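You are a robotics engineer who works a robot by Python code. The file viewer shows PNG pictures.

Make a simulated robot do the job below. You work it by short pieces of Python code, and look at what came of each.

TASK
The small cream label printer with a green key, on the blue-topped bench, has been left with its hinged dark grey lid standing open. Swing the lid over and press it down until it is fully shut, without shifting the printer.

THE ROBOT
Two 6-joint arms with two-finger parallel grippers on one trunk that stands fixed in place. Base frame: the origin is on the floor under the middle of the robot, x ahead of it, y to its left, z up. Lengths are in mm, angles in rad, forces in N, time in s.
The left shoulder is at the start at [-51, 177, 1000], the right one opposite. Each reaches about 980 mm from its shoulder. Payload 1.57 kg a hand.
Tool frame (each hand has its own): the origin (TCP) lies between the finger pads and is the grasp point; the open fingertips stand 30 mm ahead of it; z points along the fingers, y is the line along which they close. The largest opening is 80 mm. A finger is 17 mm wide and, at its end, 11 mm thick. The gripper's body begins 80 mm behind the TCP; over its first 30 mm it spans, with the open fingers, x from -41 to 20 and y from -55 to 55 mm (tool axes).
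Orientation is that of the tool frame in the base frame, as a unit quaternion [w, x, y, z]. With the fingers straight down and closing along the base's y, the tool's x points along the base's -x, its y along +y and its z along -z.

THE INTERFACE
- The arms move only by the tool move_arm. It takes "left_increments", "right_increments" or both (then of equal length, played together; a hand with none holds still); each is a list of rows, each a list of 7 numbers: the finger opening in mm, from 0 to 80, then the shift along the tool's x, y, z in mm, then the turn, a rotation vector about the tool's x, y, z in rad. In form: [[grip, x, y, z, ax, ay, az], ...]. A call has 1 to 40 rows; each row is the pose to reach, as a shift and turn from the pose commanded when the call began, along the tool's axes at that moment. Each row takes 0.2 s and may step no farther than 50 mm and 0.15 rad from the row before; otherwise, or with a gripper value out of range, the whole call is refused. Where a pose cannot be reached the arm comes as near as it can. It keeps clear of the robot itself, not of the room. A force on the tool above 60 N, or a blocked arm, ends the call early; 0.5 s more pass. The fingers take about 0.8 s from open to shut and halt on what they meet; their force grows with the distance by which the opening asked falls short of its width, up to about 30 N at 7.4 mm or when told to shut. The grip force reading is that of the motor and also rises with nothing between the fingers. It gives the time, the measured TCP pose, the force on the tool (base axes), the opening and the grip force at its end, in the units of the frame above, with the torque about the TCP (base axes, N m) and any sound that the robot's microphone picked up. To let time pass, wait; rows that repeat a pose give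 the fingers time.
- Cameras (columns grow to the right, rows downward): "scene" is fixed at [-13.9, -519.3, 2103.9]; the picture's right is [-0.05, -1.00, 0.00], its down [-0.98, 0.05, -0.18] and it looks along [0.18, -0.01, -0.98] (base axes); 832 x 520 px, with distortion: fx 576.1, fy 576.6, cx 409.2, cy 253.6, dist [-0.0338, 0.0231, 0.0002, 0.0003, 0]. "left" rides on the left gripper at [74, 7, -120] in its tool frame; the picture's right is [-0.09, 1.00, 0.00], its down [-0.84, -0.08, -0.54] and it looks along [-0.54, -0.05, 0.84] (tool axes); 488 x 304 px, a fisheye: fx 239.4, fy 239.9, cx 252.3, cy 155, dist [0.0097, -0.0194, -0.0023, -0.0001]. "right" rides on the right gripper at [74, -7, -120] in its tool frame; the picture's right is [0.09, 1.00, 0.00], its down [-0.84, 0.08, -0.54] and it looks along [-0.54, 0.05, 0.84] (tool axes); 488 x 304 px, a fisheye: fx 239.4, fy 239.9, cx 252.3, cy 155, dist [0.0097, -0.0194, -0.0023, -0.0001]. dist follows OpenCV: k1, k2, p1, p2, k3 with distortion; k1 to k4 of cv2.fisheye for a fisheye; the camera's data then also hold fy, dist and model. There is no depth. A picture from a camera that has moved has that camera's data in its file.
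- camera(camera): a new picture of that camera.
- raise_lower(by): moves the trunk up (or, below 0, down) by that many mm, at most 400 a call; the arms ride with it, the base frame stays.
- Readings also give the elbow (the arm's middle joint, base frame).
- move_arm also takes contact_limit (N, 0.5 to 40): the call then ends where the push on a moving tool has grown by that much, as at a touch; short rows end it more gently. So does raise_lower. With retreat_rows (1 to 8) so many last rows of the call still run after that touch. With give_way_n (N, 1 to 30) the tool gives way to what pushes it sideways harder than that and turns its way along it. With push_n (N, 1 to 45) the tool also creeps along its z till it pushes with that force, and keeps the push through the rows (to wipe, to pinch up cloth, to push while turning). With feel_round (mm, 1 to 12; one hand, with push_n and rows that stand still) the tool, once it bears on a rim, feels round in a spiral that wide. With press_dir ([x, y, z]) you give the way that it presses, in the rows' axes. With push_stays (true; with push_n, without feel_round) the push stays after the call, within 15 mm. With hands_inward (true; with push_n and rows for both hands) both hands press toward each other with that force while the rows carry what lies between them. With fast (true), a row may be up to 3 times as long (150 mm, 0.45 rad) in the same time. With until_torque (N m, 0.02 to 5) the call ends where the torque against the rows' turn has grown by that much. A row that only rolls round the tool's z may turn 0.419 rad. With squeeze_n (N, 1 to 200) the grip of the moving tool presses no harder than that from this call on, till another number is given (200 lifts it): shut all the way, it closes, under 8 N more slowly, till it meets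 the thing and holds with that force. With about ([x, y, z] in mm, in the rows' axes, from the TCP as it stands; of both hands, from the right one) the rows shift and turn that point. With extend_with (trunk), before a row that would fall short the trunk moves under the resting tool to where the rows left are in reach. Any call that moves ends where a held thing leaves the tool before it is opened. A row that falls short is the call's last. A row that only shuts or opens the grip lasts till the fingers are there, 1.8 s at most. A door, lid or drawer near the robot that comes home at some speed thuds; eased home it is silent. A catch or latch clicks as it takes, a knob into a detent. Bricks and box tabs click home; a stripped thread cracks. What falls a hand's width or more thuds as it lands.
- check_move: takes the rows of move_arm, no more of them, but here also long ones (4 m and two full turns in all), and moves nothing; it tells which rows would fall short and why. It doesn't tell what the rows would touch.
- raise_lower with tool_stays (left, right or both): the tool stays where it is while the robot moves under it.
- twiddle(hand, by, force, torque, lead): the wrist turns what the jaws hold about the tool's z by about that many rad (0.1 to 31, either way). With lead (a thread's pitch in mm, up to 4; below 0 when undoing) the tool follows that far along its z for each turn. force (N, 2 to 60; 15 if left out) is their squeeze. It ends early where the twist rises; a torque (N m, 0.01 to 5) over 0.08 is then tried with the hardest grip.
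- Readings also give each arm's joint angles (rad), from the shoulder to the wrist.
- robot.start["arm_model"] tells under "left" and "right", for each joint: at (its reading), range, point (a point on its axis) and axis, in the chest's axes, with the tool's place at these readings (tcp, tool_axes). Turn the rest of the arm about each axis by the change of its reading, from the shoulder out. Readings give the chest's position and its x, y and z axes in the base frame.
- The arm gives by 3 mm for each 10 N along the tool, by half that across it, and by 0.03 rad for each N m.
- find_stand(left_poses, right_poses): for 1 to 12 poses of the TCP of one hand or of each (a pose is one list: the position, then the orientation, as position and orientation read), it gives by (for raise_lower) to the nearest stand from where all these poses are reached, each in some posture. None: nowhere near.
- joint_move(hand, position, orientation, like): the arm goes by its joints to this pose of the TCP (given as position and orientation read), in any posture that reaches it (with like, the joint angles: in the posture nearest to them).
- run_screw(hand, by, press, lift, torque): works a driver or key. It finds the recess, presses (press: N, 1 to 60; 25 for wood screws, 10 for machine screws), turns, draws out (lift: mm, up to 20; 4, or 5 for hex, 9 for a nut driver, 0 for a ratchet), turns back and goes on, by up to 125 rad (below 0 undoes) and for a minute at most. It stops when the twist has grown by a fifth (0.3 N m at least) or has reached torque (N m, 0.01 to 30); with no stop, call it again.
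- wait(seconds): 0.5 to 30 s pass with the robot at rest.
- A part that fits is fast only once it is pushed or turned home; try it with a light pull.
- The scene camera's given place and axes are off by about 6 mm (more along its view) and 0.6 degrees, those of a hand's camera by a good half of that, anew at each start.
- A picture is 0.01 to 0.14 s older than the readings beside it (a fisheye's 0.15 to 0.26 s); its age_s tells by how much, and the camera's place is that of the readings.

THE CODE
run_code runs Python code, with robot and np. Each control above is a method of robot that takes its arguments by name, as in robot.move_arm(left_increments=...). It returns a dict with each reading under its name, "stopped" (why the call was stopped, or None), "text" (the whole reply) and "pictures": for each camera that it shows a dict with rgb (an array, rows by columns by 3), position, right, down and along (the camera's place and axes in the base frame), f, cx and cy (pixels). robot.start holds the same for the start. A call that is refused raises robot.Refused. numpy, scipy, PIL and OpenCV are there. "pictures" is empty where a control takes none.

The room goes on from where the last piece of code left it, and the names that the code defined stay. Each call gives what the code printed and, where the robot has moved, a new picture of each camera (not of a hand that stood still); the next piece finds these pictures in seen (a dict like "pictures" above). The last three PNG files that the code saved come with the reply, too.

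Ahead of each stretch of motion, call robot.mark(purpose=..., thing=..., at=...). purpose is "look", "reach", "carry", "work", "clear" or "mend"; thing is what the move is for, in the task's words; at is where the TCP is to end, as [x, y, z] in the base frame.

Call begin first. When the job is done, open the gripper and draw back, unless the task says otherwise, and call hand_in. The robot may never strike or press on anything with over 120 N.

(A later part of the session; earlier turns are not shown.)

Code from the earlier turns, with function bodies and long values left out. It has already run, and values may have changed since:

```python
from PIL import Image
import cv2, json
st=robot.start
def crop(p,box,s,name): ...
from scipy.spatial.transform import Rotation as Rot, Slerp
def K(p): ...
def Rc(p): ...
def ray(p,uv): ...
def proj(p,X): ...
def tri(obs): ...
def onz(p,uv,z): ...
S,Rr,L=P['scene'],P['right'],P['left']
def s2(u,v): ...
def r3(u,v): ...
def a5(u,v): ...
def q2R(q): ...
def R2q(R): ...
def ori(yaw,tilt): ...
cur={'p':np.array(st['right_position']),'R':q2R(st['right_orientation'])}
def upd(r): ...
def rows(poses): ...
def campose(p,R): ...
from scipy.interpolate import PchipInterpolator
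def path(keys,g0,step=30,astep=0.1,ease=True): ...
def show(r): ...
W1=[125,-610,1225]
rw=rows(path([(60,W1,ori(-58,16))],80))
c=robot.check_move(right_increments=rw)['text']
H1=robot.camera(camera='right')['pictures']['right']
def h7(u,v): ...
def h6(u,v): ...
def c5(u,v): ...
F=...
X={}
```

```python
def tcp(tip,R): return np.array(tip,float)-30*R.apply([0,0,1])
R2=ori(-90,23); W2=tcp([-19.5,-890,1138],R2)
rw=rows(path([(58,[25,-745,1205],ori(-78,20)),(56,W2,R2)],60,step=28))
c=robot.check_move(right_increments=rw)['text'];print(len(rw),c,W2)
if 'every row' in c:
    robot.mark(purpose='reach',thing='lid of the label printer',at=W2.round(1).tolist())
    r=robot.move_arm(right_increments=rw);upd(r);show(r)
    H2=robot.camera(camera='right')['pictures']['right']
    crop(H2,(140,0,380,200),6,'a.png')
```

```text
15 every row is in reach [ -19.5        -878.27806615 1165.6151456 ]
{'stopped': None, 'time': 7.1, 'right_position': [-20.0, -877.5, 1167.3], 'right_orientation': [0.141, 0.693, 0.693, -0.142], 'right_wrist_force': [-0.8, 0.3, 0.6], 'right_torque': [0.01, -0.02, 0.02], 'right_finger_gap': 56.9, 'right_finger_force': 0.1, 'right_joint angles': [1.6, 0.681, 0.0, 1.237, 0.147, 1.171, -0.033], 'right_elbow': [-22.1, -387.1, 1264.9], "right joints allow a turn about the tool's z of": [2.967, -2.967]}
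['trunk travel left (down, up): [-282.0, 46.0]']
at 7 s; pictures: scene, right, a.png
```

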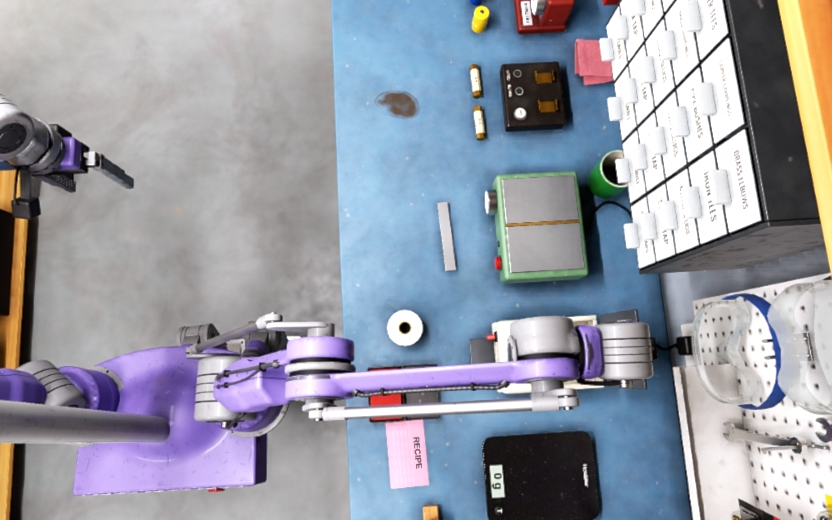

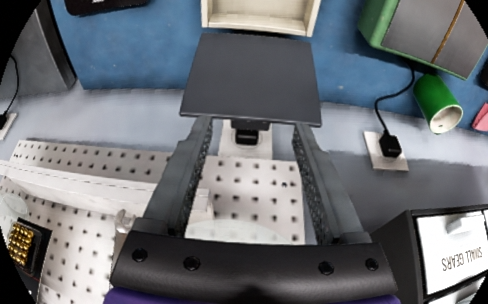

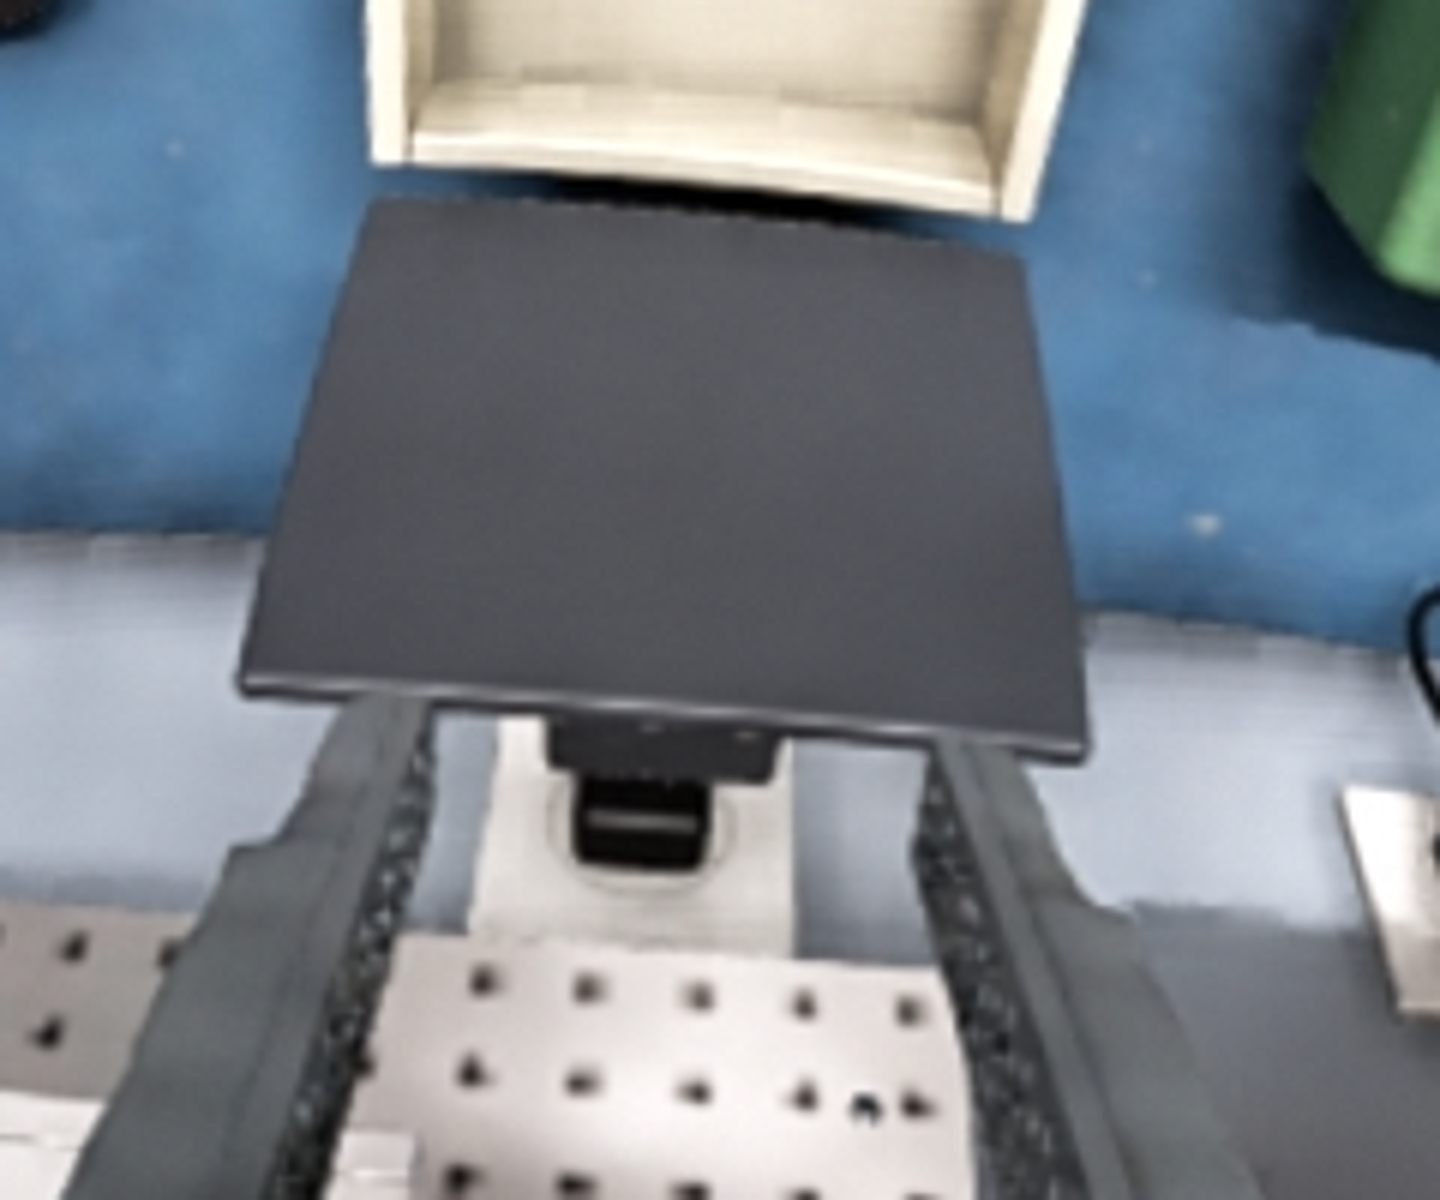

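```python
from scipy.optimize import least_squares
def g6(u,v): return (140+u/6-.42,v/6-.42)
r2=r
G={'rimB+':g6(1031,221),'rimB-':g6(372,165),'lidB+':g6(1023,259),'lidB-':g6(371,201),'lidT+':g6(1089,742),'lidT-':g6(240,676),'lidTo+':g6(1086,765),'lidTo-':g6(241,697),'tab+':g6(772,783),'tab-':g6(549,768)}
Rh0=q2R(st['right_orientation'])
def adj(p,d,hand):
    c=dict(p);M=Rc(p)
    c['position']=np.array(p['position'])+M@d[:3]
    M=M@Rot.from_rotvec(d[3:]).as_matrix()
    c['right'],c['down'],c['along']=M.T;return c
def model(m):
    xc,yb,zr,yaw,w,Lr,by,bz,ang,Ll,th,tw,tr,tn=m
    e=np.array([np.cos(ang),np.sin(ang)]);n=np.array([-np.sin(ang),np.cos(ang)]);B=np.array([by,bz])
    d={'rimB':(w,np.zeros(2)),'rimF':(w,np.array([Lr,0])),'lidB':(w,B),'lidT':(w,B+Ll*e),'lidTo':(w,B+Ll*e+th*n),'tab':(tw,B+tr*e+tn*n)}
    Rz=Rot.from_euler('z',yaw);o={}
    for k,(ww,q) in d.items():
        for s,sg in(('+',1),('-',-1)): o[k+s]=Rz.apply([sg*ww/2,q[0],q[1]])+[xc,yb,zr]
    return o
free={'key':[('S',F['key'][0]),('1',F['key'][1])],'led':[('S',F['led'][0]),('1',F['led'][1])],
'fuse1':[('S',s2(959,245)),('0',r3(320,393)),('1',(348,139))],'fuse2':[('S',s2(951,162)),('0',r3(343,495)),('1',(367.5,155))],
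'speck':[('S',a5(338,125)),('1',h7(1082,408))],'peg':[('S',F['peg'][0]),('1',F['peg'][1])]}
x0f=[tri([({'S':S,'0':Rr,'1':H1}[c],u) for c,u in v])[0] for v in free.values()]
def res(v,pr=False):
    ds,dh,m,fx=v[:6],v[6:12],v[12:26],v[26:].reshape(-1,3)
    C={'S':adj(S,ds,0),'0':adj(Rr,dh,1),'1':adj(H1,dh,1),'2':adj(H2,dh,1)};o=model(m);e=[]
    for k in o:
        for c,u in(('S',F[k][0]),('1',F[k][1]),('2',G.get(k))):
            if u is None: continue
            d=proj(C[c],o[k])[0]-u; e+=list(d/(1.5 if(k=='tab+' and c=='1') or k.startswith('rimF') else .4))
            if pr:print(k,c,d.round(1),end='; ')
    for Xf,ob in zip(fx,free.values()):
        for c,u in ob: e+=list((proj(C[c],Xf)[0]-u)/.7)
    e+=list(ds/[4,4,7,.007,.007,.007])+list(dh/[2,2,3,.004,.004,.004])
    return np.array(e)
v0=np.r_[np.zeros(12),[-19.5,-889,975,0,137,126,-8,2,1.745,121,4.5,40,114,26],np.ravel(x0f)]
so=least_squares(res,v0,x_scale='jac');v=so.x;sd=np.sqrt(np.diag(np.linalg.inv(so.jac.T@so.jac)))
res(v,True);print();print(v[:12].round(4))
for n_,a,b in zip('xc,yb,zr,yaw,w,Lr,by,bz,ang,Ll,th,tw,tr,tn'.split(','),v[12:26],sd[12:26]):print(n_,round(a,3),round(b,3))
Mo=model(v[12:26]);print({k:a.round(1).tolist() for k,a in Mo.items()});print(v[26:].reshape(-1,3).round(1))
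# fingers overlay
im=np.array(Image.fromarray(H2['rgb']).crop((170,90,350,200)).resize((1440,880),Image.BICUBIC))
C2=adj(H2,v[6:12],1)
for C,col in((H2,(255,0,0)),(C2,(0,255,0))):
  for sy in(-1,1):
    for x in(-8.5,8.5):
        for z in(30,20,10,0,-20):
            u=proj(C,cur['p']+cur['R'].apply([x,sy*56.9/2,z]))[0]
            cv2.circle(im,(int((u[0]-170+.44)*8),int((u[1]-90+.44)*8)),3,col,-1)
Image.fromarray(im).save('a.png')
```

```text
rimB+ S [0.1 0.4]; rimB+ 1 [0.  0.1]; rimB+ 2 [-0.2  0. ]; rimB- S [-0.2 -0.2]; rimB- 1 [-0.3  0.2]; rimB- 2 [ 0.3 -0.2]; rimF+ S [ 0.1 -0.1]; rimF+ 1 [-1.5  0.7]; rimF- S [-0.1 -0.2]; rimF- 1 [-0.  -1.3]; lidB+ S [-0.2 -0.2]; lidB+ 1 [0.5 0.1]; lidB+ 2 [-0. -0.]; lidB- S [-0.1 -0.5]; lidB- 1 [-0.4  0. ]; lidB- 2 [0.4 0.2]; lidT+ S [-0.1 -0.1]; lidT+ 1 [-0.2  0.5]; lidT+ 2 [0.7 0.3]; lidT- S [0.  0.4]; lidT- 1 [-0.2  0.2]; lidT- 2 [-0.4  0.1]; lidTo+ S [ 0.  -0.3]; lidTo+ 1 [ 0.3 -0.2]; lidTo+ 2 [-0.6 -0.5]; lidTo- S [0.4 0.2]; lidTo- 1 [ 0.1 -0.1]; lidTo- 2 [ 0.5 -0.2]; tab+ S [-0.2 -0. ]; tab+ 1 [-3.8 -1.2]; tab+ 2 [-0.3  0.3]; tab- S [0.3 0.1]; tab- 1 [-0.2 -0.5]; tab- 2 [-0.1 -0.1]; 
[ 1.2887e+00  7.7450e-01 -5.1952e+00  1.9000e-03  2.3000e-03  1.4000e-03
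  1.2252e+00 -1.8875e+00 -4.2063e+00 -2.8000e-03 -3.0000e-03  2.7000e-03]
xc -21.888 1.464
yb -895.813 2.303
zr 968.329 3.038
yaw 0.005 0.004
w 138.867 0.674
Lr 127.796 1.618
by -8.348 0.809
bz 2.39 1.333
ang 1.73 0.007
Ll 125.055 1.063
th 5.656 0.473
tw 38.892 0.541
tr 121.989 1.164
tn 27.177 1.019
{'rimB+': [47.5, -895.4, 968.3], 'rimB-': [-91.3, -896.2, 968.3], 'rimF+': [46.8, -767.6, 968.3], 'rimF-': [-92.0, -768.4, 968.3], 'lidB+': [47.6, -903.8, 970.7], 'lidB-': [-91.3, -904.5, 970.7], 'lidT+': [47.7, -923.6, 1094.2], 'lidT-': [-91.2, -924.3, 1094.2], 'lidTo+': [47.7, -929.2, 1093.3], 'lidTo-': [-91.1, -929.9, 1093.3], 'tab+': [-2.1, -950.2, 1086.9], 'tab-': [-41.0, -950.4, 1086.9]}
[[  -52.4  -732.6   988.3]
 [    7.7  -732.4   982.5]
 [  488.2  -705.7   908.9]
 [  586.8  -704.8   910.8]
 [   82.5  -756.2   896.9]
 [   58.5 -1048.6  1058.9]]
at 7 s; pictures: a.png
```

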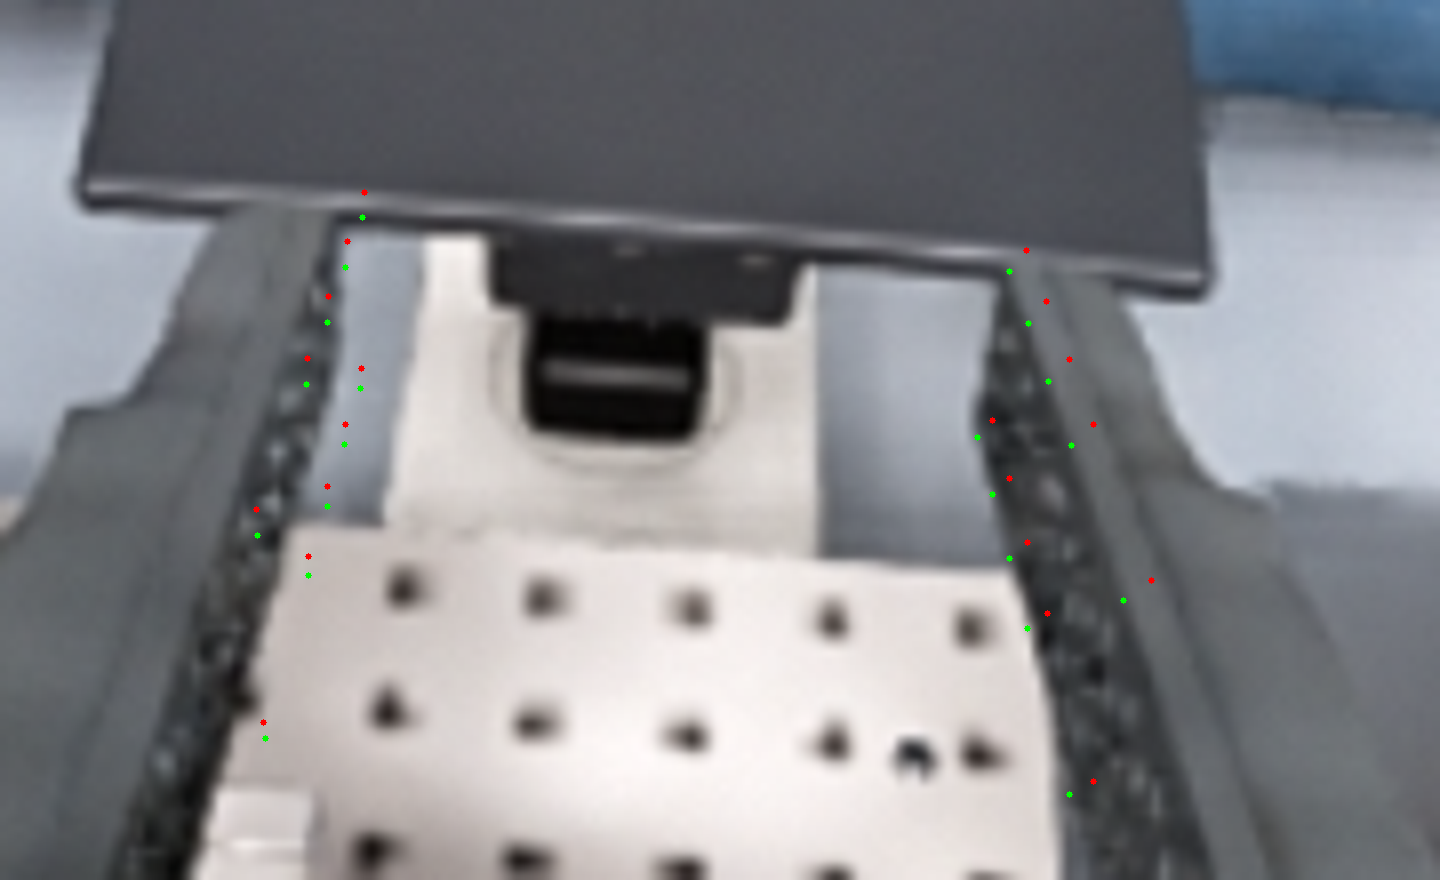

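```python
def g8(u,v): return (170+u/8-.44,90+v/8-.44)
tips=[('0',80.0,8.5,-1,r3(587,345)),('0',80.0,8.5,1,r3(933,375)),('0',80.0,-8.5,-1,r3(589,408)),('0',80.0,-8.5,1,r3(920,430)),
      ('2',56.9,8.5,-1,g8(340,209)),('2',56.9,8.5,1,g8(1005,258)),('2',56.9,-8.5,-1,g8(340,365)),('2',56.9,-8.5,1,g8(974,415))]
TP={'0':(np.array(st['right_position']),Rh0),'2':(cur['p'].copy(),cur['R'])}
def res2(v):
    e=list(res(v));C={'0':adj(Rr,v[6:12],1),'2':adj(H2,v[6:12],1)}
    for c,g,x,sy,u in tips: e+=list((proj(C[c],TP[c][0]+TP[c][1].apply([x,sy*g/2,30]))[0]-u)/np.array([.7,1.5]))
    return np.array(e)
so=least_squares(res2,v,x_scale='jac');v=so.x;sd=np.sqrt(np.diag(np.linalg.inv(so.jac.T@so.jac)))
print(v[:12].round(4),so.fun[-16:].round(1))
print([(n_,round(a,3),round(b,2)) for n_,a,b in zip('xc,yb,zr,yaw,w,Lr,by,bz,ang,Ll,th,tw,tr,tn'.split(','),v[12:26].tolist(),sd[12:26].tolist())])
Mo=model(v[12:26]);print({k:a.round(1).tolist() for k,a in Mo.items()});print(v[26:].reshape(-1,3).round(1))
edge=(Mo['lidTo+']+Mo['lidTo-'])/2
for t in (23,25,27):
    Rg=ori(-90,t); tipg=edge+Rg.apply([-11,0,23]); print(t,tipg.round(1),tcp(tipg,Rg).round(1))
    print(robot.check_move(right_increments=rows([(56,tcp(tipg+Rg.apply([-2,0,-36]),Rg),Rg),(56,tcp(tipg,Rg),Rg),(56,tcp([-20,-850,1090],Rg),Rg),(56,tcp([-20,-778,972],Rg),Rg)]))['text'])
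```

```text
[ 1.8935e+00  1.0440e-01 -7.6077e+00  2.7000e-03  4.1000e-03  3.6000e-03
  1.7950e+00 -1.0898e+00 -7.7060e-01 -2.9000e-03 -7.1000e-03  3.8000e-03] [-2.2 -0.3 -2.8 -1.  -2.1  0.1 -3.1  0.7  3.1 -0.5  2.2 -0.1  2.8  1.
  1.9  0.9]
[('xc', -21.93, 0.3), ('yb', -900.033, 1.18), ('zr', 965.44, 1.61), ('yaw', 0.003, 0.0), ('w', 139.645, 0.54), ('Lr', 128.475, 1.59), ('by', -8.386, 0.81), ('bz', 2.423, 1.34), ('ang', 1.729, 0.01), ('Ll', 125.755, 1.0), ('th', 5.686, 0.47), ('tw', 39.093, 0.53), ('tr', 122.691, 1.1), ('tn', 27.304, 1.02)]
{'rimB+': [47.9, -899.8, 965.4], 'rimB-': [-91.8, -900.2, 965.4], 'rimF+': [47.5, -771.4, 965.4], 'rimF-': [-92.1, -771.8, 965.4], 'lidB+': [47.9, -908.2, 967.9], 'lidB-': [-91.7, -908.6, 967.9], 'lidT+': [48.0, -928.0, 1092.0], 'lidT-': [-91.7, -928.4, 1092.0], 'lidTo+': [48.0, -933.6, 1091.2], 'lidTo-': [-91.7, -934.0, 1091.2], 'tab+': [-2.2, -954.6, 1084.7], 'tab-': [-41.3, -954.8, 1084.7]}
[[  -52.1  -736.    985.1]
 [    8.4  -736.    979.3]
 [  492.5  -710.9   903.2]
 [  592.   -710.3   905. ]
 [   83.4  -760.1   893.5]
 [   58.5 -1053.8  1056.5]]
23 [ -21.8 -952.9 1074.3] [ -21.8 -941.2 1101.9]
every row is in reach
25 [ -21.8 -953.5 1075. ] [ -21.8 -940.8 1102.1]
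every row is in reach
27 [ -21.8 -954.1 1075.7] [ -21.8 -940.5 1102.4]
every row is in reach
at 7 s; pictures: scene
```

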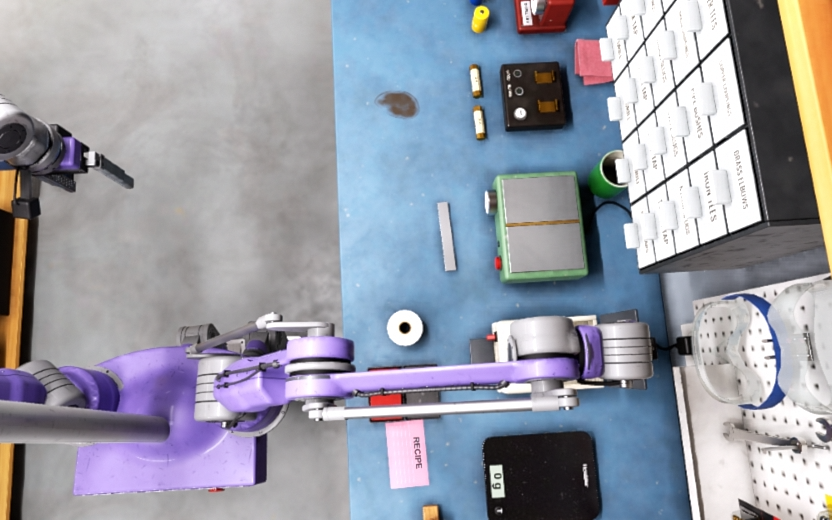

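```python
q=robot.camera(camera='right');print(q['text'])
H2b=q['pictures']['right']
for nm,p,(tp,tR) in(('0',Rr,TP['0']),('2',H2,TP['2']),('2b',H2b,TP['2']),('r2',r2['pictures']['right'],TP['2'])):
    print(nm,p['position'],tR.inv().apply(p['position']-tp).round(1),tR.inv().apply(Rc(p).T).round(4).tolist())
```

```text
taken
Traceback (most recent call last):
  File "code10", line 4, in <module>
    for nm,p,(tp,tR) in(('0',Rr,TP['0']),('2',H2,TP['2']),('2b',H2b,TP['2']),('r2',r2['pictures']['right'],TP['2'])):
                                                                                   ~~~~~~~~~~~~~~^^^^^^^^^
KeyError: 'right'
at 7 s; pictures: none, as the robot has not moved
```

```python
for nm,p,(tp,tR) in(('0',Rr,TP['0']),('2',H2,TP['2']),('2b',H2b,TP['2'])):
    print(nm,p['position'],tR.inv().apply(p['position']-tp).round(1),tR.inv().apply(Rc(p).T).round(4).tolist())
print(H1['position'],q2R([0.122, 0.481, 0.866, -0.067]).inv().apply(H1['position']-[125.5, -610.0, 1224.8]))
print(robot.check_move(right_increments=[[56,0,0,0,0,0,0]]))
```

```text
0 [ 234.  -370.5 1365.9] [  73.9   -6.4 -119.2] [[0.0907, 0.9959, -0.0008], [-0.8367, 0.0758, -0.5424], [-0.5401, 0.0498, 0.8402]]
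2 [ -29.  -763.1 1248. ] [  73.6   -9.1 -119.1] [[0.0934, 0.9956, 0.0009], [-0.8361, 0.0788, -0.5428], [-0.5405, 0.0499, 0.8399]]
2b [ -29.  -763.1 1248. ] [  73.6   -9.1 -119.1] [[0.0934, 0.9956, 0.0009], [-0.8361, 0.0788, -0.5428], [-0.5405, 0.0499, 0.8399]]
[  62.9 -524.5 1320. ] [  75.34078526   -7.81524248 -120.64301912]
{'stopped': None, 'text': 'every row is in reach', 'every row is in reach': '', 'pictures': {}}
at 7 s; pictures: scene
```

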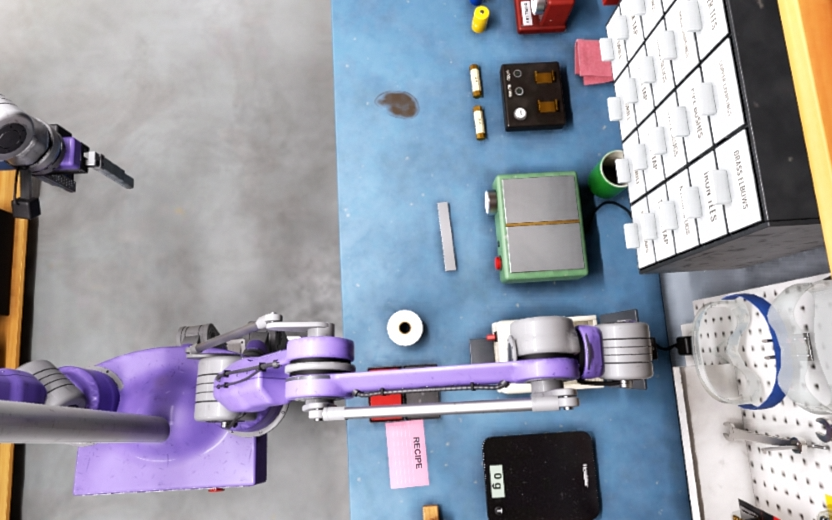

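```python
Mct=Rh0.inv().apply(Rc(Rr).T).T
def toolof(p):
    R=Rot.from_matrix(Rc(p)@Mct.T); return np.array(p['position'])-R.apply([74,-7,-120]),R
def sh(p,d): c=dict(p);c['position']=np.array(p['position'])+d;return c
T2=toolof(H2);T0=toolof(Rr)
def res3(v):
    ds,dh,m,fx,n0,n1=v[:6],v[6:12],v[12:26],v[26:-6].reshape(-1,3),v[-6:-3],v[-3:]
    C={'S':adj(S,ds,0),'0':adj(sh(Rr,n0),dh,1),'1':adj(sh(H1,n1),dh,1),'2':adj(H2,dh,1)};o=model(m);e=[]
    for k in o:
        for c,u in(('S',F[k][0]),('1',F[k][1]),('2',G.get(k))):
            if u is None or (k=='tab+' and c=='1'): continue
            e+=list((proj(C[c],o[k])[0]-u)/(1.5 if k.startswith('rimF') and c=='1' else .4))
    for Xf,ob in zip(fx,free.values()):
        for c,u in ob: e+=list((proj(C[c],Xf)[0]-u)/.9)
    e+=list(ds/[4,4,8,.007,.007,.007])+list(dh/[2,2,3,.004,.004,.004])+list(n0/1.3)+list(n1/1.3)
    for c,g,x,sy,u in tips: e+=list((proj(C['2'],T2[0]+T2[1].apply([x,sy*g/2,30]))[0]-u)/np.array([.7,1.5]))
    return np.array(e)
so=least_squares(res3,np.r_[v,np.zeros(6)],x_scale='jac');v3=so.x;sd=np.sqrt(np.diag(np.linalg.inv(so.jac.T@so.jac)))
print(v3[:12].round(4),so.fun[-16:].round(1),v3[-6:].round(1))
print([(n_,round(a,3),round(b,2)) for n_,a,b in zip('xc,yb,zr,yaw,w,Lr,by,bz,ang,Ll,th,tw,tr,tn'.split(','),v3[12:26].tolist(),sd[12:26].tolist())])
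Mo=model(v3[12:26]);print({k:a.round(1).tolist() for k,a in Mo.items()});print(v3[26:-6].reshape(-1,3).round(1))
print('tool by cam',T2[0].round(1),(R2.inv()*T2[1]).as_rotvec().round(4),'cmd',W2.round(1),'read',cur['p'])
```

```text
[ 2.5294e+00  1.1172e+00 -7.5530e+00  2.5000e-03  3.6000e-03  2.1000e-03
  3.5770e-01 -1.0550e+00  4.8300e-01 -1.0000e-03 -3.6000e-03  3.3000e-03] [ 0.4 -0.5  0.2 -1.   0.4  0.1 -0.3  0.7  0.2 -0.5 -0.4 -0.2 -0.   1.1
 -0.6  0.9] [-0.2 -0.2  0.  -1.4  0.3  1.2]
[('xc', -22.577, 0.32), ('yb', -900.24, 1.38), ('zr', 965.212, 1.92), ('yaw', 0.005, 0.0), ('w', 139.432, 0.72), ('Lr', 128.41, 0.89), ('by', -8.417, 0.81), ('bz', 2.327, 1.33), ('ang', 1.731, 0.01), ('Ll', 125.552, 1.09), ('th', 5.678, 0.47), ('tw', 38.891, 0.55), ('tr', 122.608, 1.2), ('tn', 27.081, 1.04)]
{'rimB+': [47.1, -899.9, 965.2], 'rimB-': [-92.3, -900.6, 965.2], 'rimF+': [46.5, -771.5, 965.2], 'rimF-': [-92.9, -772.2, 965.2], 'lidB+': [47.2, -908.3, 967.5], 'lidB-': [-92.3, -909.0, 967.5], 'lidT+': [47.3, -928.3, 1091.5], 'lidT-': [-92.2, -929.0, 1091.5], 'lidTo+': [47.3, -933.9, 1090.6], 'lidTo-': [-92.1, -934.6, 1090.6], 'tab+': [-2.9, -954.8, 1084.3], 'tab-': [-41.8, -955.0, 1084.3]}
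[[  -53.   -736.    986. ]
 [    7.4  -735.9   980.2]
 [  492.3  -710.2   901.9]
 [  591.6  -709.4   903.8]
 [   82.4  -760.1   893.6]
 [   58.2 -1054.2  1055.6]]
tool by cam [ -22.1 -878.3 1166.7] [ 0.003  -0.0021 -0.0029] cmd [ -19.5 -878.3 1165.6] read [ -20.  -877.5 1167.3]
at 7 s; pictures: none, as the robot has not moved
```

```python
cur['p']=W2.copy();cur['R']=R2
off=W2-T2[0]
edge=(Mo['lidTo+']+Mo['lidTo-'])/2+off
Rg=R2; tipg=edge+Rg.apply([-11,0,23]); Wg=tcp(tipg,Rg)
ps=path([(55,tcp(edge+Rg.apply([-12.5,0,-14]),Rg),Rg),(52,Wg,Rg)],56,step=10)
print([np.round(Rg.inv().apply(p-edge)+[0,0,30],1).tolist() for g,p,R in ps])
rw=rows(ps)
c=robot.check_move(right_increments=rw)['text'];print(len(rw),c,Wg)
if 'every row' in c:
    robot.mark(purpose='reach',thing='lid of the label printer',at=Wg.round(1).tolist())
    r=robot.move_arm(right_increments=rw,contact_limit=4);show(r)
    if not r['stopped']: cur['p']=Wg.copy()
    H3=robot.camera(camera='right')['pictures']['right'];print(toolof(H3)[0])
    im=np.array(Image.fromarray(H3['rgb']).crop((130,0,390,220)).resize((1560,1320),Image.BICUBIC))
    for k,a in Mo.items():
        u=proj(adj(H3,v3[6:12],1),a)[0];cv2.circle(im,(int((u[0]-130+.42)*6),int((u[1]+.42)*6)),4,(255,0,0),-1)
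    Image.fromarray(im).save('a.png')
```

```text
[[17.7, 0.2, -58.8], [12.2, 0.2, -54.1], [6.0, 0.1, -47.8], [-0.1, 0.1, -40.3], [-5.5, 0.0, -31.9], [-9.7, 0.0, -23.1], [-12.4, 0.0, -14.5], [-13.7, -0.0, -5.8], [-13.9, -0.0, 3.3], [-13.2, -0.0, 11.6], [-12.1, 0.0, 18.3], [-11.0, 0.0, 23.0]]
12 every row is in reach [ -19.77346106 -941.63678818 1100.28091774]
{'stopped': None, 'time': 11.5, 'right_position': [-19.9, -941.4, 1099.5], 'right_orientation': [0.142, 0.692, 0.693, -0.143], 'right_wrist_force': [0.1, 0.2, 0.1], 'right_torque': [-0.03, -0.03, 0.01], 'right_finger_gap': 54.2, 'right_finger_force': 0.0, 'right_joint angles': [1.585, 0.951, 0.0, 1.236, 0.14, 1.169, -0.016], 'right_elbow': [-26.6, -454.2, 1198.3], "right joints allow a turn about the tool's z of": [2.967, -2.967]}
['trunk travel left (down, up): [-282.0, 46.0]']
[ -20.32326164 -942.92883258 1099.36797882]
at 11 s; pictures: scene, right, a.png
```

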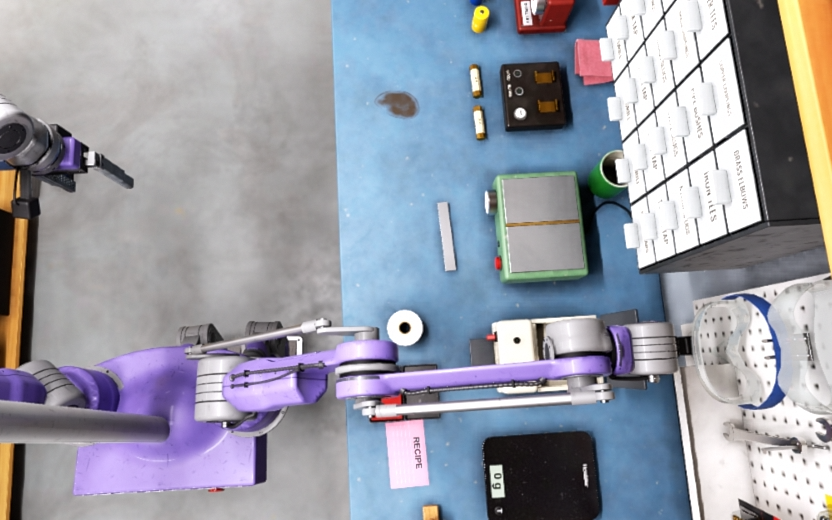

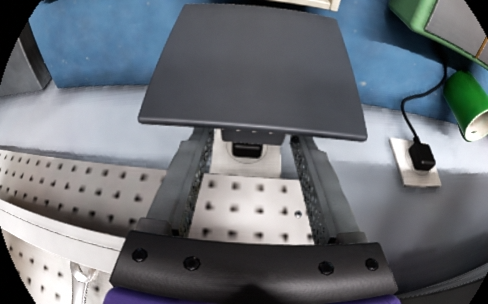

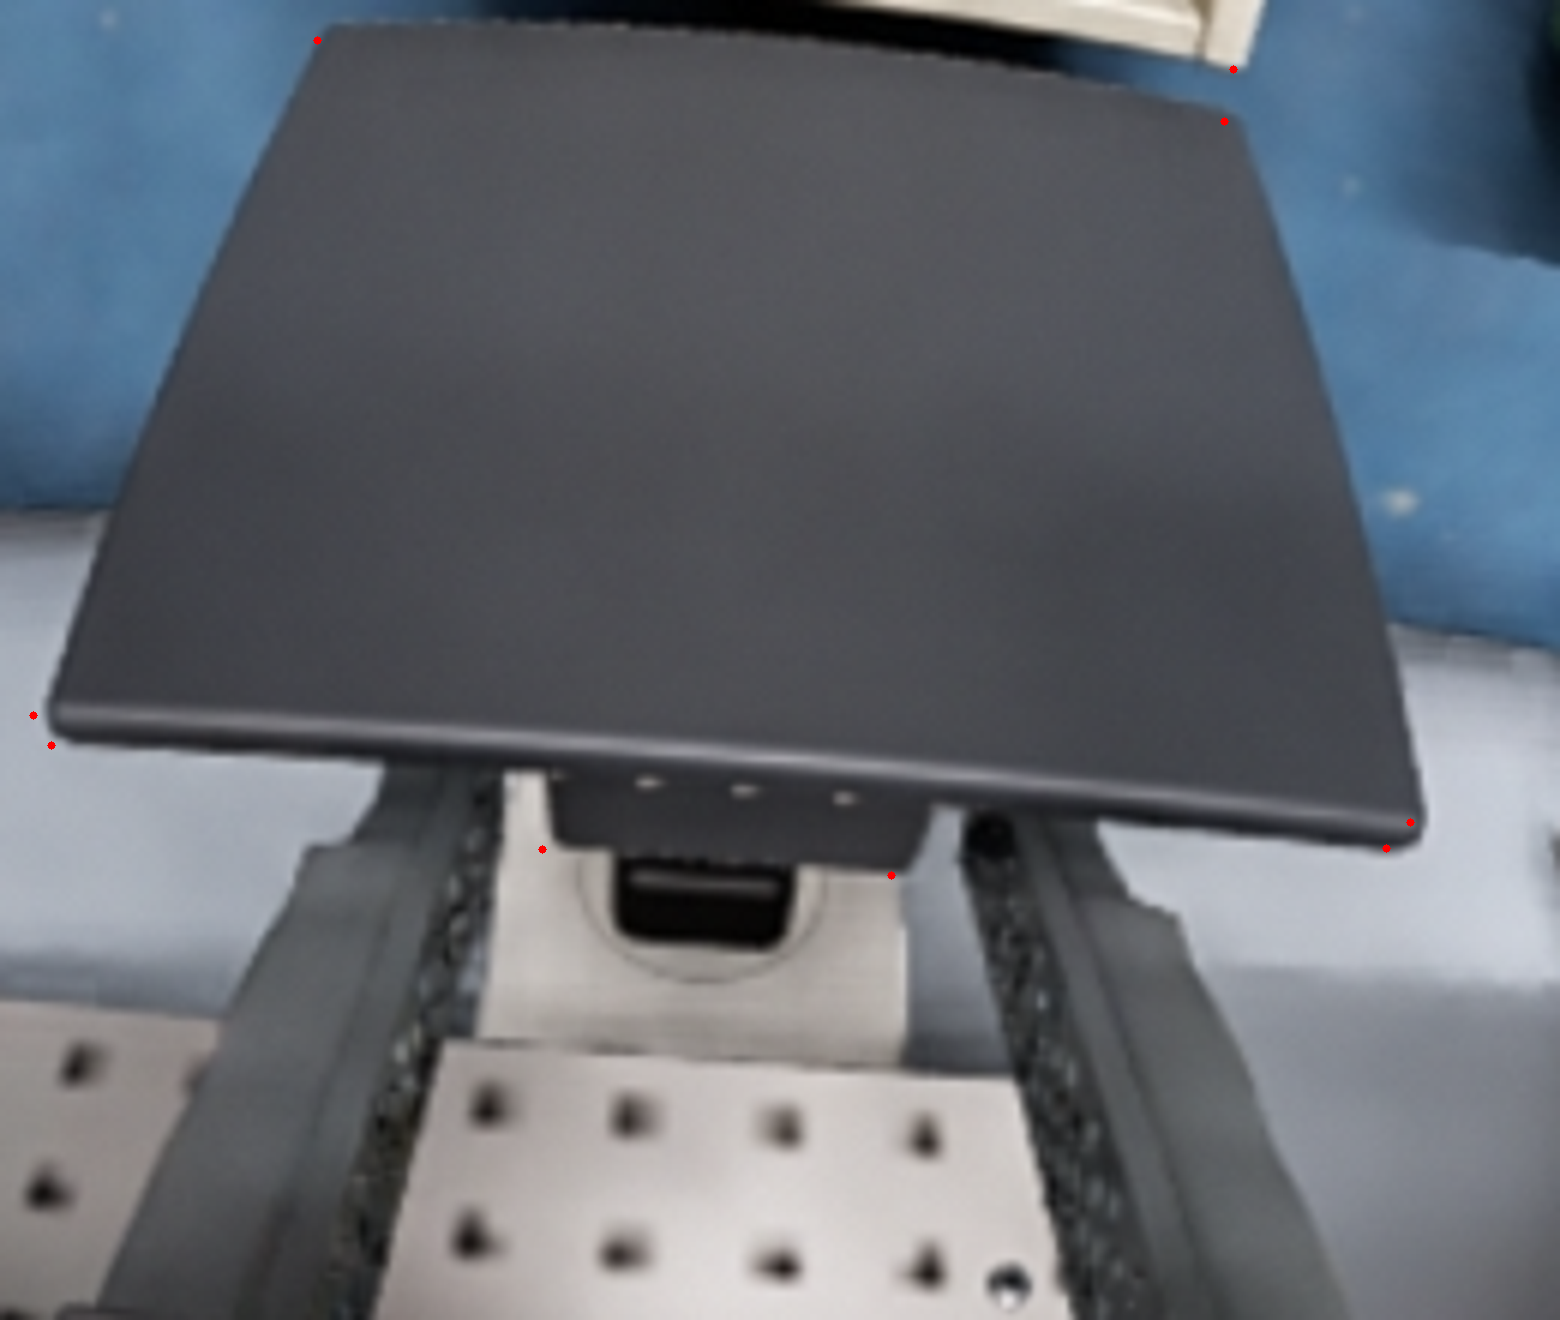

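```python
Wp=Wg+Rg.apply([1.0,0.4,0])
robot.mark(purpose='reach',thing='lid of the label printer',at=Wp.round(1).tolist())
r=robot.move_arm(right_increments=rows([(44,Wp,Rg),(0,Wp,Rg)]),squeeze_n=5);show(r)
cur['p']=Wp.copy()
H4=robot.camera(camera='right')['pictures']['right'];crop(H4,(130,0,390,220),5,'a.png')
m=v3[12:26];a0=m[8]
e=np.array([0,np.cos(a0),np.sin(a0)]);n=np.array([0,-np.sin(a0),np.cos(a0)])
piv=edge-6*e+14*n; piv[0]=Wp[0]
hinge=np.array([Wp[0],m[1]-5+off[1],m[2]-2+off[2]])
def pivat(deg): return hinge+Rot.from_euler('x',np.radians(deg)-a0).apply(piv-hinge)
print(piv,hinge,pivat(0),np.degrees(a0))
```

```text
{'stopped': None, 'time': 13.4, 'right_position': [-18.6, -940.2, 1099.5], 'right_orientation': [0.141, 0.693, 0.693, -0.143], 'right_wrist_force': [-2.2, 0.4, 0.5], 'right_torque': [0.0, -0.04, -0.01], 'right_finger_gap': 39.9, 'right_finger_force': 6.8, 'right_joint angles': [1.585, 0.941, 0.0, 1.244, 0.14, 1.169, -0.016], 'right_elbow': [-26.1, -453.7, 1199.2], "right joints allow a turn about the tool's z of": [2.967, -2.967]}
['trunk travel left (down, up): [-282.0, 46.0]']
[ -19.37346106 -947.11376776 1081.38890397] [ -19.37346106 -905.25451455  962.16191744] [ -19.37346106 -780.88731177  984.52416846] 99.15226766741281
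at 13 s; pictures: scene, right, a.png
```

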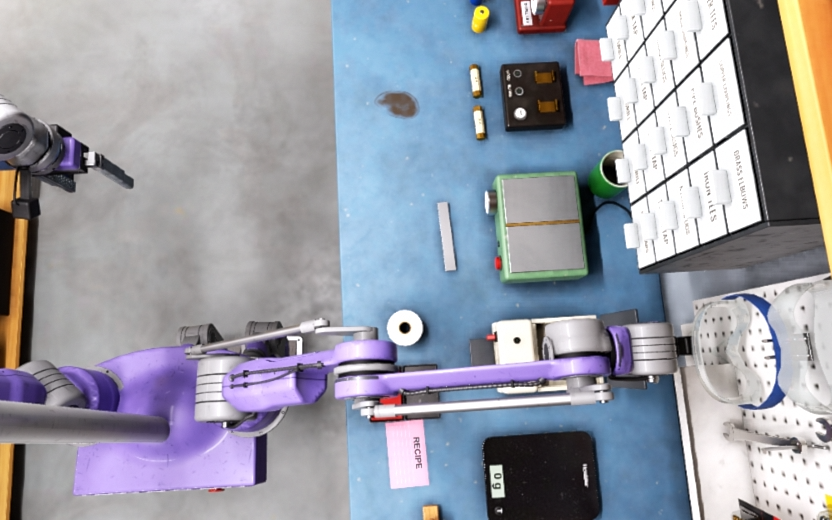

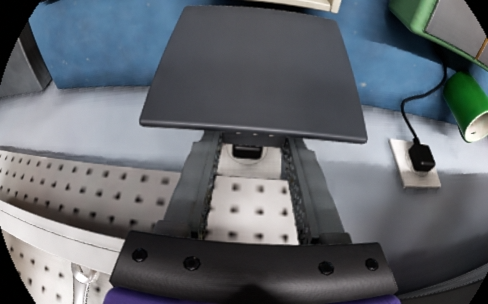

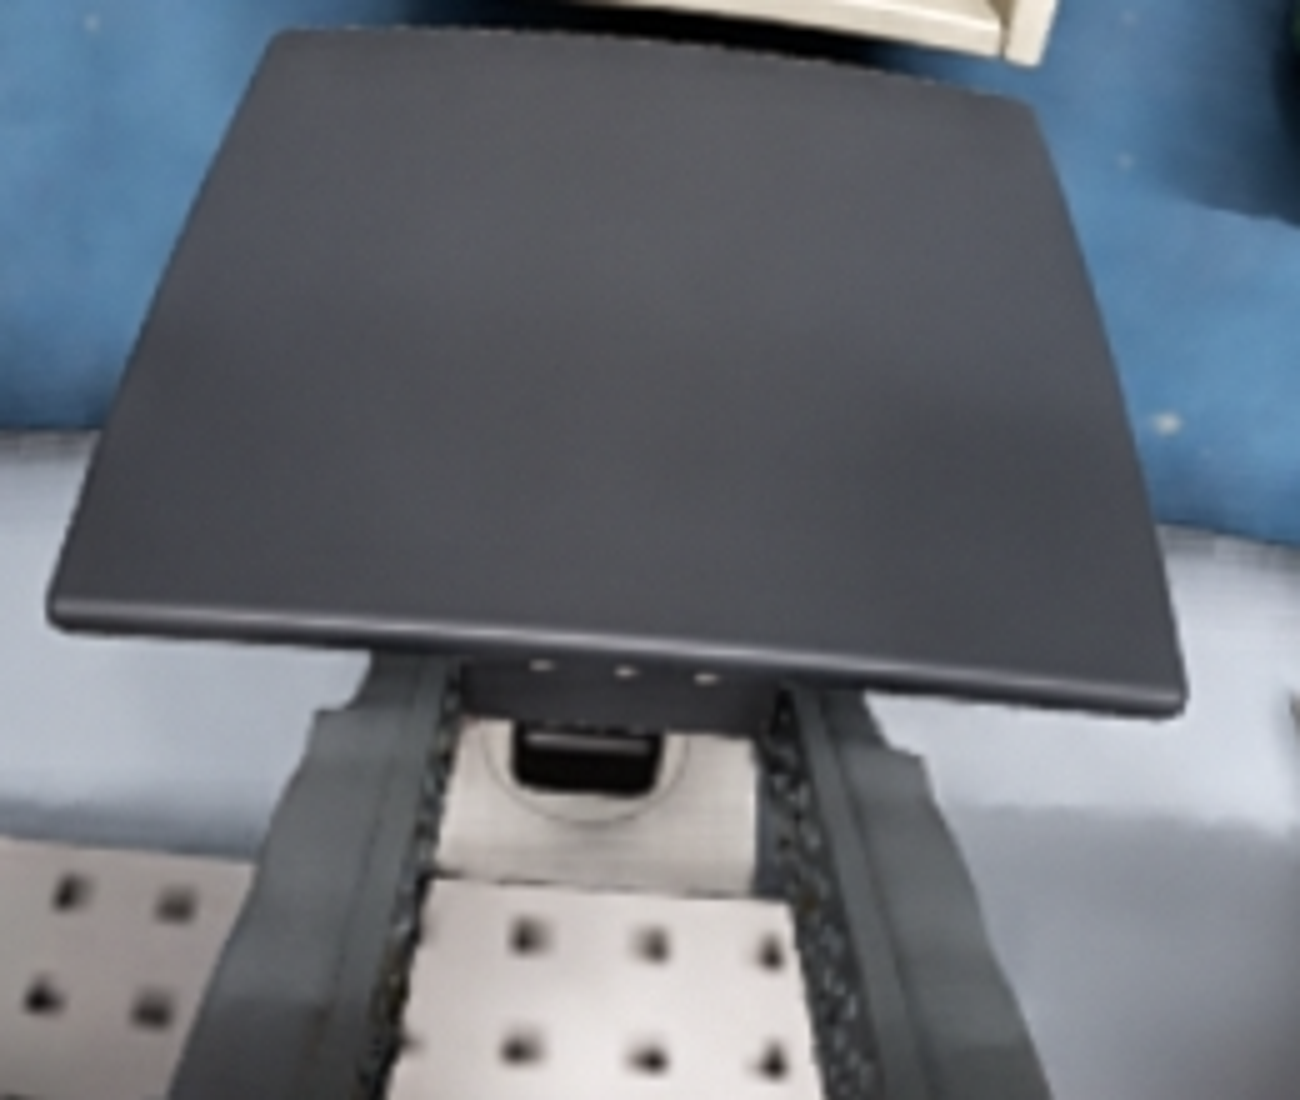

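```python
def arcp(d):
    p=Wp+pivat(d)-piv
    p[0]+=-0.4-0.004*(p[1]-Wp[1]); return p
angs=[97,93.5,89,84,79,74,69,64,59,54,49,45]
ps=[(0,arcp(d),Rg) for d in angs];rw=rows(ps)
c=robot.check_move(right_increments=rw)['text'];print(c)
if 'every row' in c:
    robot.mark(purpose='work',thing='lid of the label printer',at=ps[-1][1].round(1).tolist())
    r=robot.move_arm(right_increments=rw,contact_limit=7);show(r);print(ps[-1][1])
    if not r['stopped']: cur['p']=ps[-1][1].copy()
    H5=robot.camera(camera='right')['pictures']['right'];crop(H5,(110,0,410,240),5,'a.png')
```

```text
every row is in reach
{'stopped': None, 'time': 18.6, 'right_position': [-20.5, -823.5, 1086.2], 'right_orientation': [0.142, 0.692, 0.693, -0.143], 'right_wrist_force': [0.7, 1.9, 2.6], 'right_torque': [-0.08, -0.04, 0.0], 'right_finger_gap': 40.0, 'right_finger_force': 6.6, 'right_joint angles': [1.585, 0.44, 0.0, 1.641, 0.141, 1.166, -0.017], 'right_elbow': [-10.1, -321.7, 1307.3], "right joints allow a turn about the tool's z of": [2.967, -2.967]}
['trunk travel left (down, up): [-282.0, 46.0]']
[ -20.22941164 -826.72863702 1084.41659186]
at 19 s; pictures: scene, right, a.png
```

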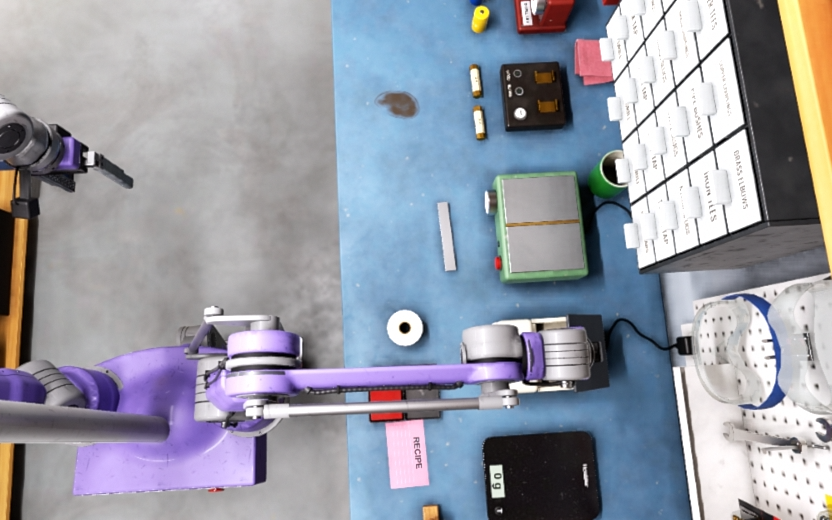

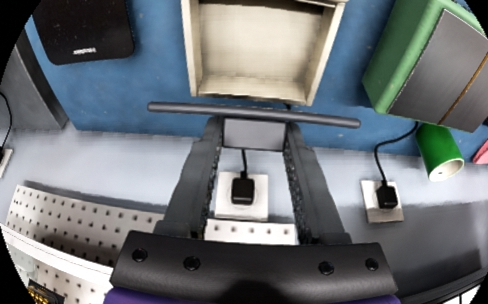

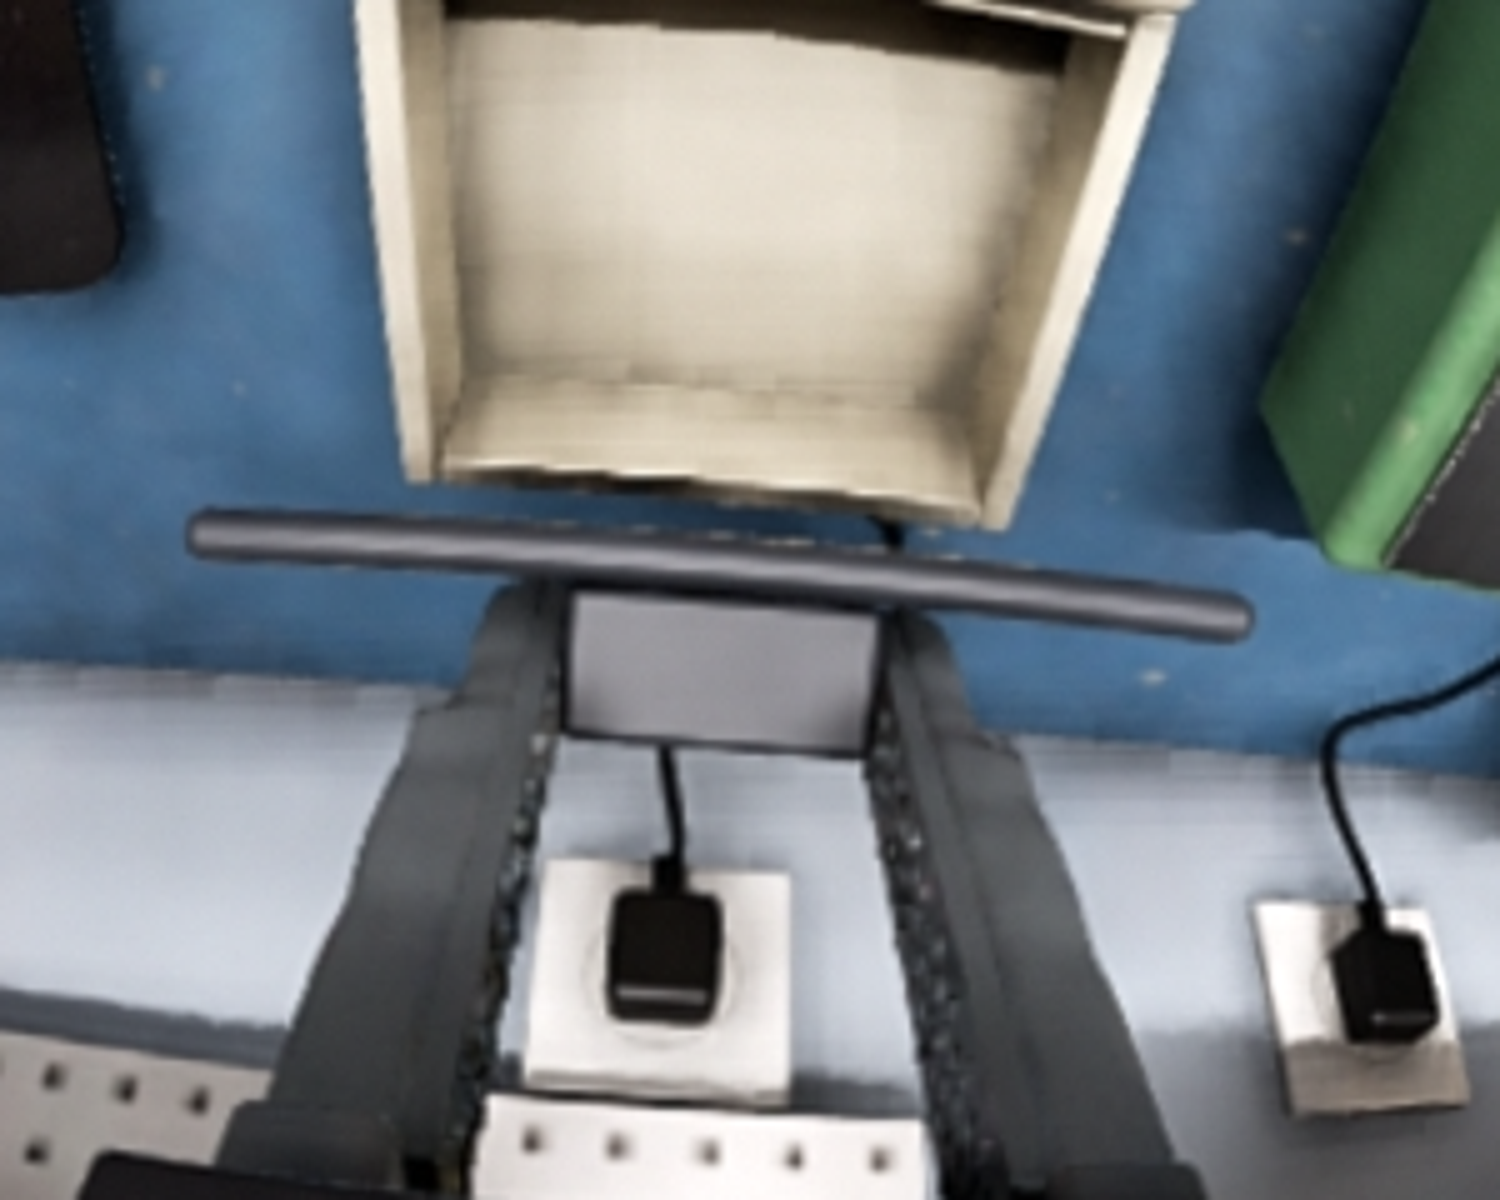

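```python
C5=adj(H5,v3[6:12],1)
print({k:((proj(C5,Mo[k])[0]-[110,0]+.4)*5).round().tolist() for k in('rimB+','rimB-','rimF+')})
angs=[42,37.5,32.5,27.5,22.5,17.5,13,9,6,3.5,2]
ps=[(0,arcp(d)+[0,np.interp(d,[0,35,45],[4.3,3,1.5]),np.interp(d,[0,45],[0,1.2])],Rg) for d in angs];rw=rows(ps)
c=robot.check_move(right_increments=rw)['text'];print(c)
if 'every row' in c:
    robot.mark(purpose='work',thing='lid of the label printer',at=ps[-1][1].round(1).tolist())
    r=robot.move_arm(right_increments=rw,contact_limit=7);show(r);print(ps[-1][1])
    if not r['stopped']: cur['p']=ps[-1][1].copy()
    H6=robot.camera(camera='right')['pictures']['right'];crop(H6,(110,0,410,240),5,'a.png')
```

```text
{'rimB+': [997.0, 543.0], 'rimB-': [400.0, 497.0], 'rimF+': [1163.0, 30.0]}
every row is in reach
{'stopped': "stopped in row 10 (right hand): the force on the tool changed by as much as was asked; the commanded pose now lies on the row's line, as far along as the tool got", 'time': 22.9, 'right_position': [-21.2, -777.1, 1019.2], 'right_orientation': [0.141, 0.692, 0.694, -0.142], 'right_wrist_force': [-0.8, -2.7, -0.9], 'right_torque': [0.01, -0.03, 0.06], 'right_finger_gap': 40.0, 'right_finger_force': 6.0, 'right_joint angles': [1.569, 0.333, 0.0, 1.894, 0.134, 1.168, -0.002], 'right_elbow': [-7.3, -288.2, 1323.8], "right joints allow a turn about the tool's z of": [2.967, -2.967]}
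['trunk travel left (down, up): [-282.0, 46.0]', 'heard: thud', "stopped in row 10 (right hand): the force on the tool changed by as much as was asked; the commanded pose now lies on the row's line, as far along as the tool got"]
[ -20.43494211 -771.1203055  1007.40551474]
at 23 s; pictures: scene, right, a.png
```

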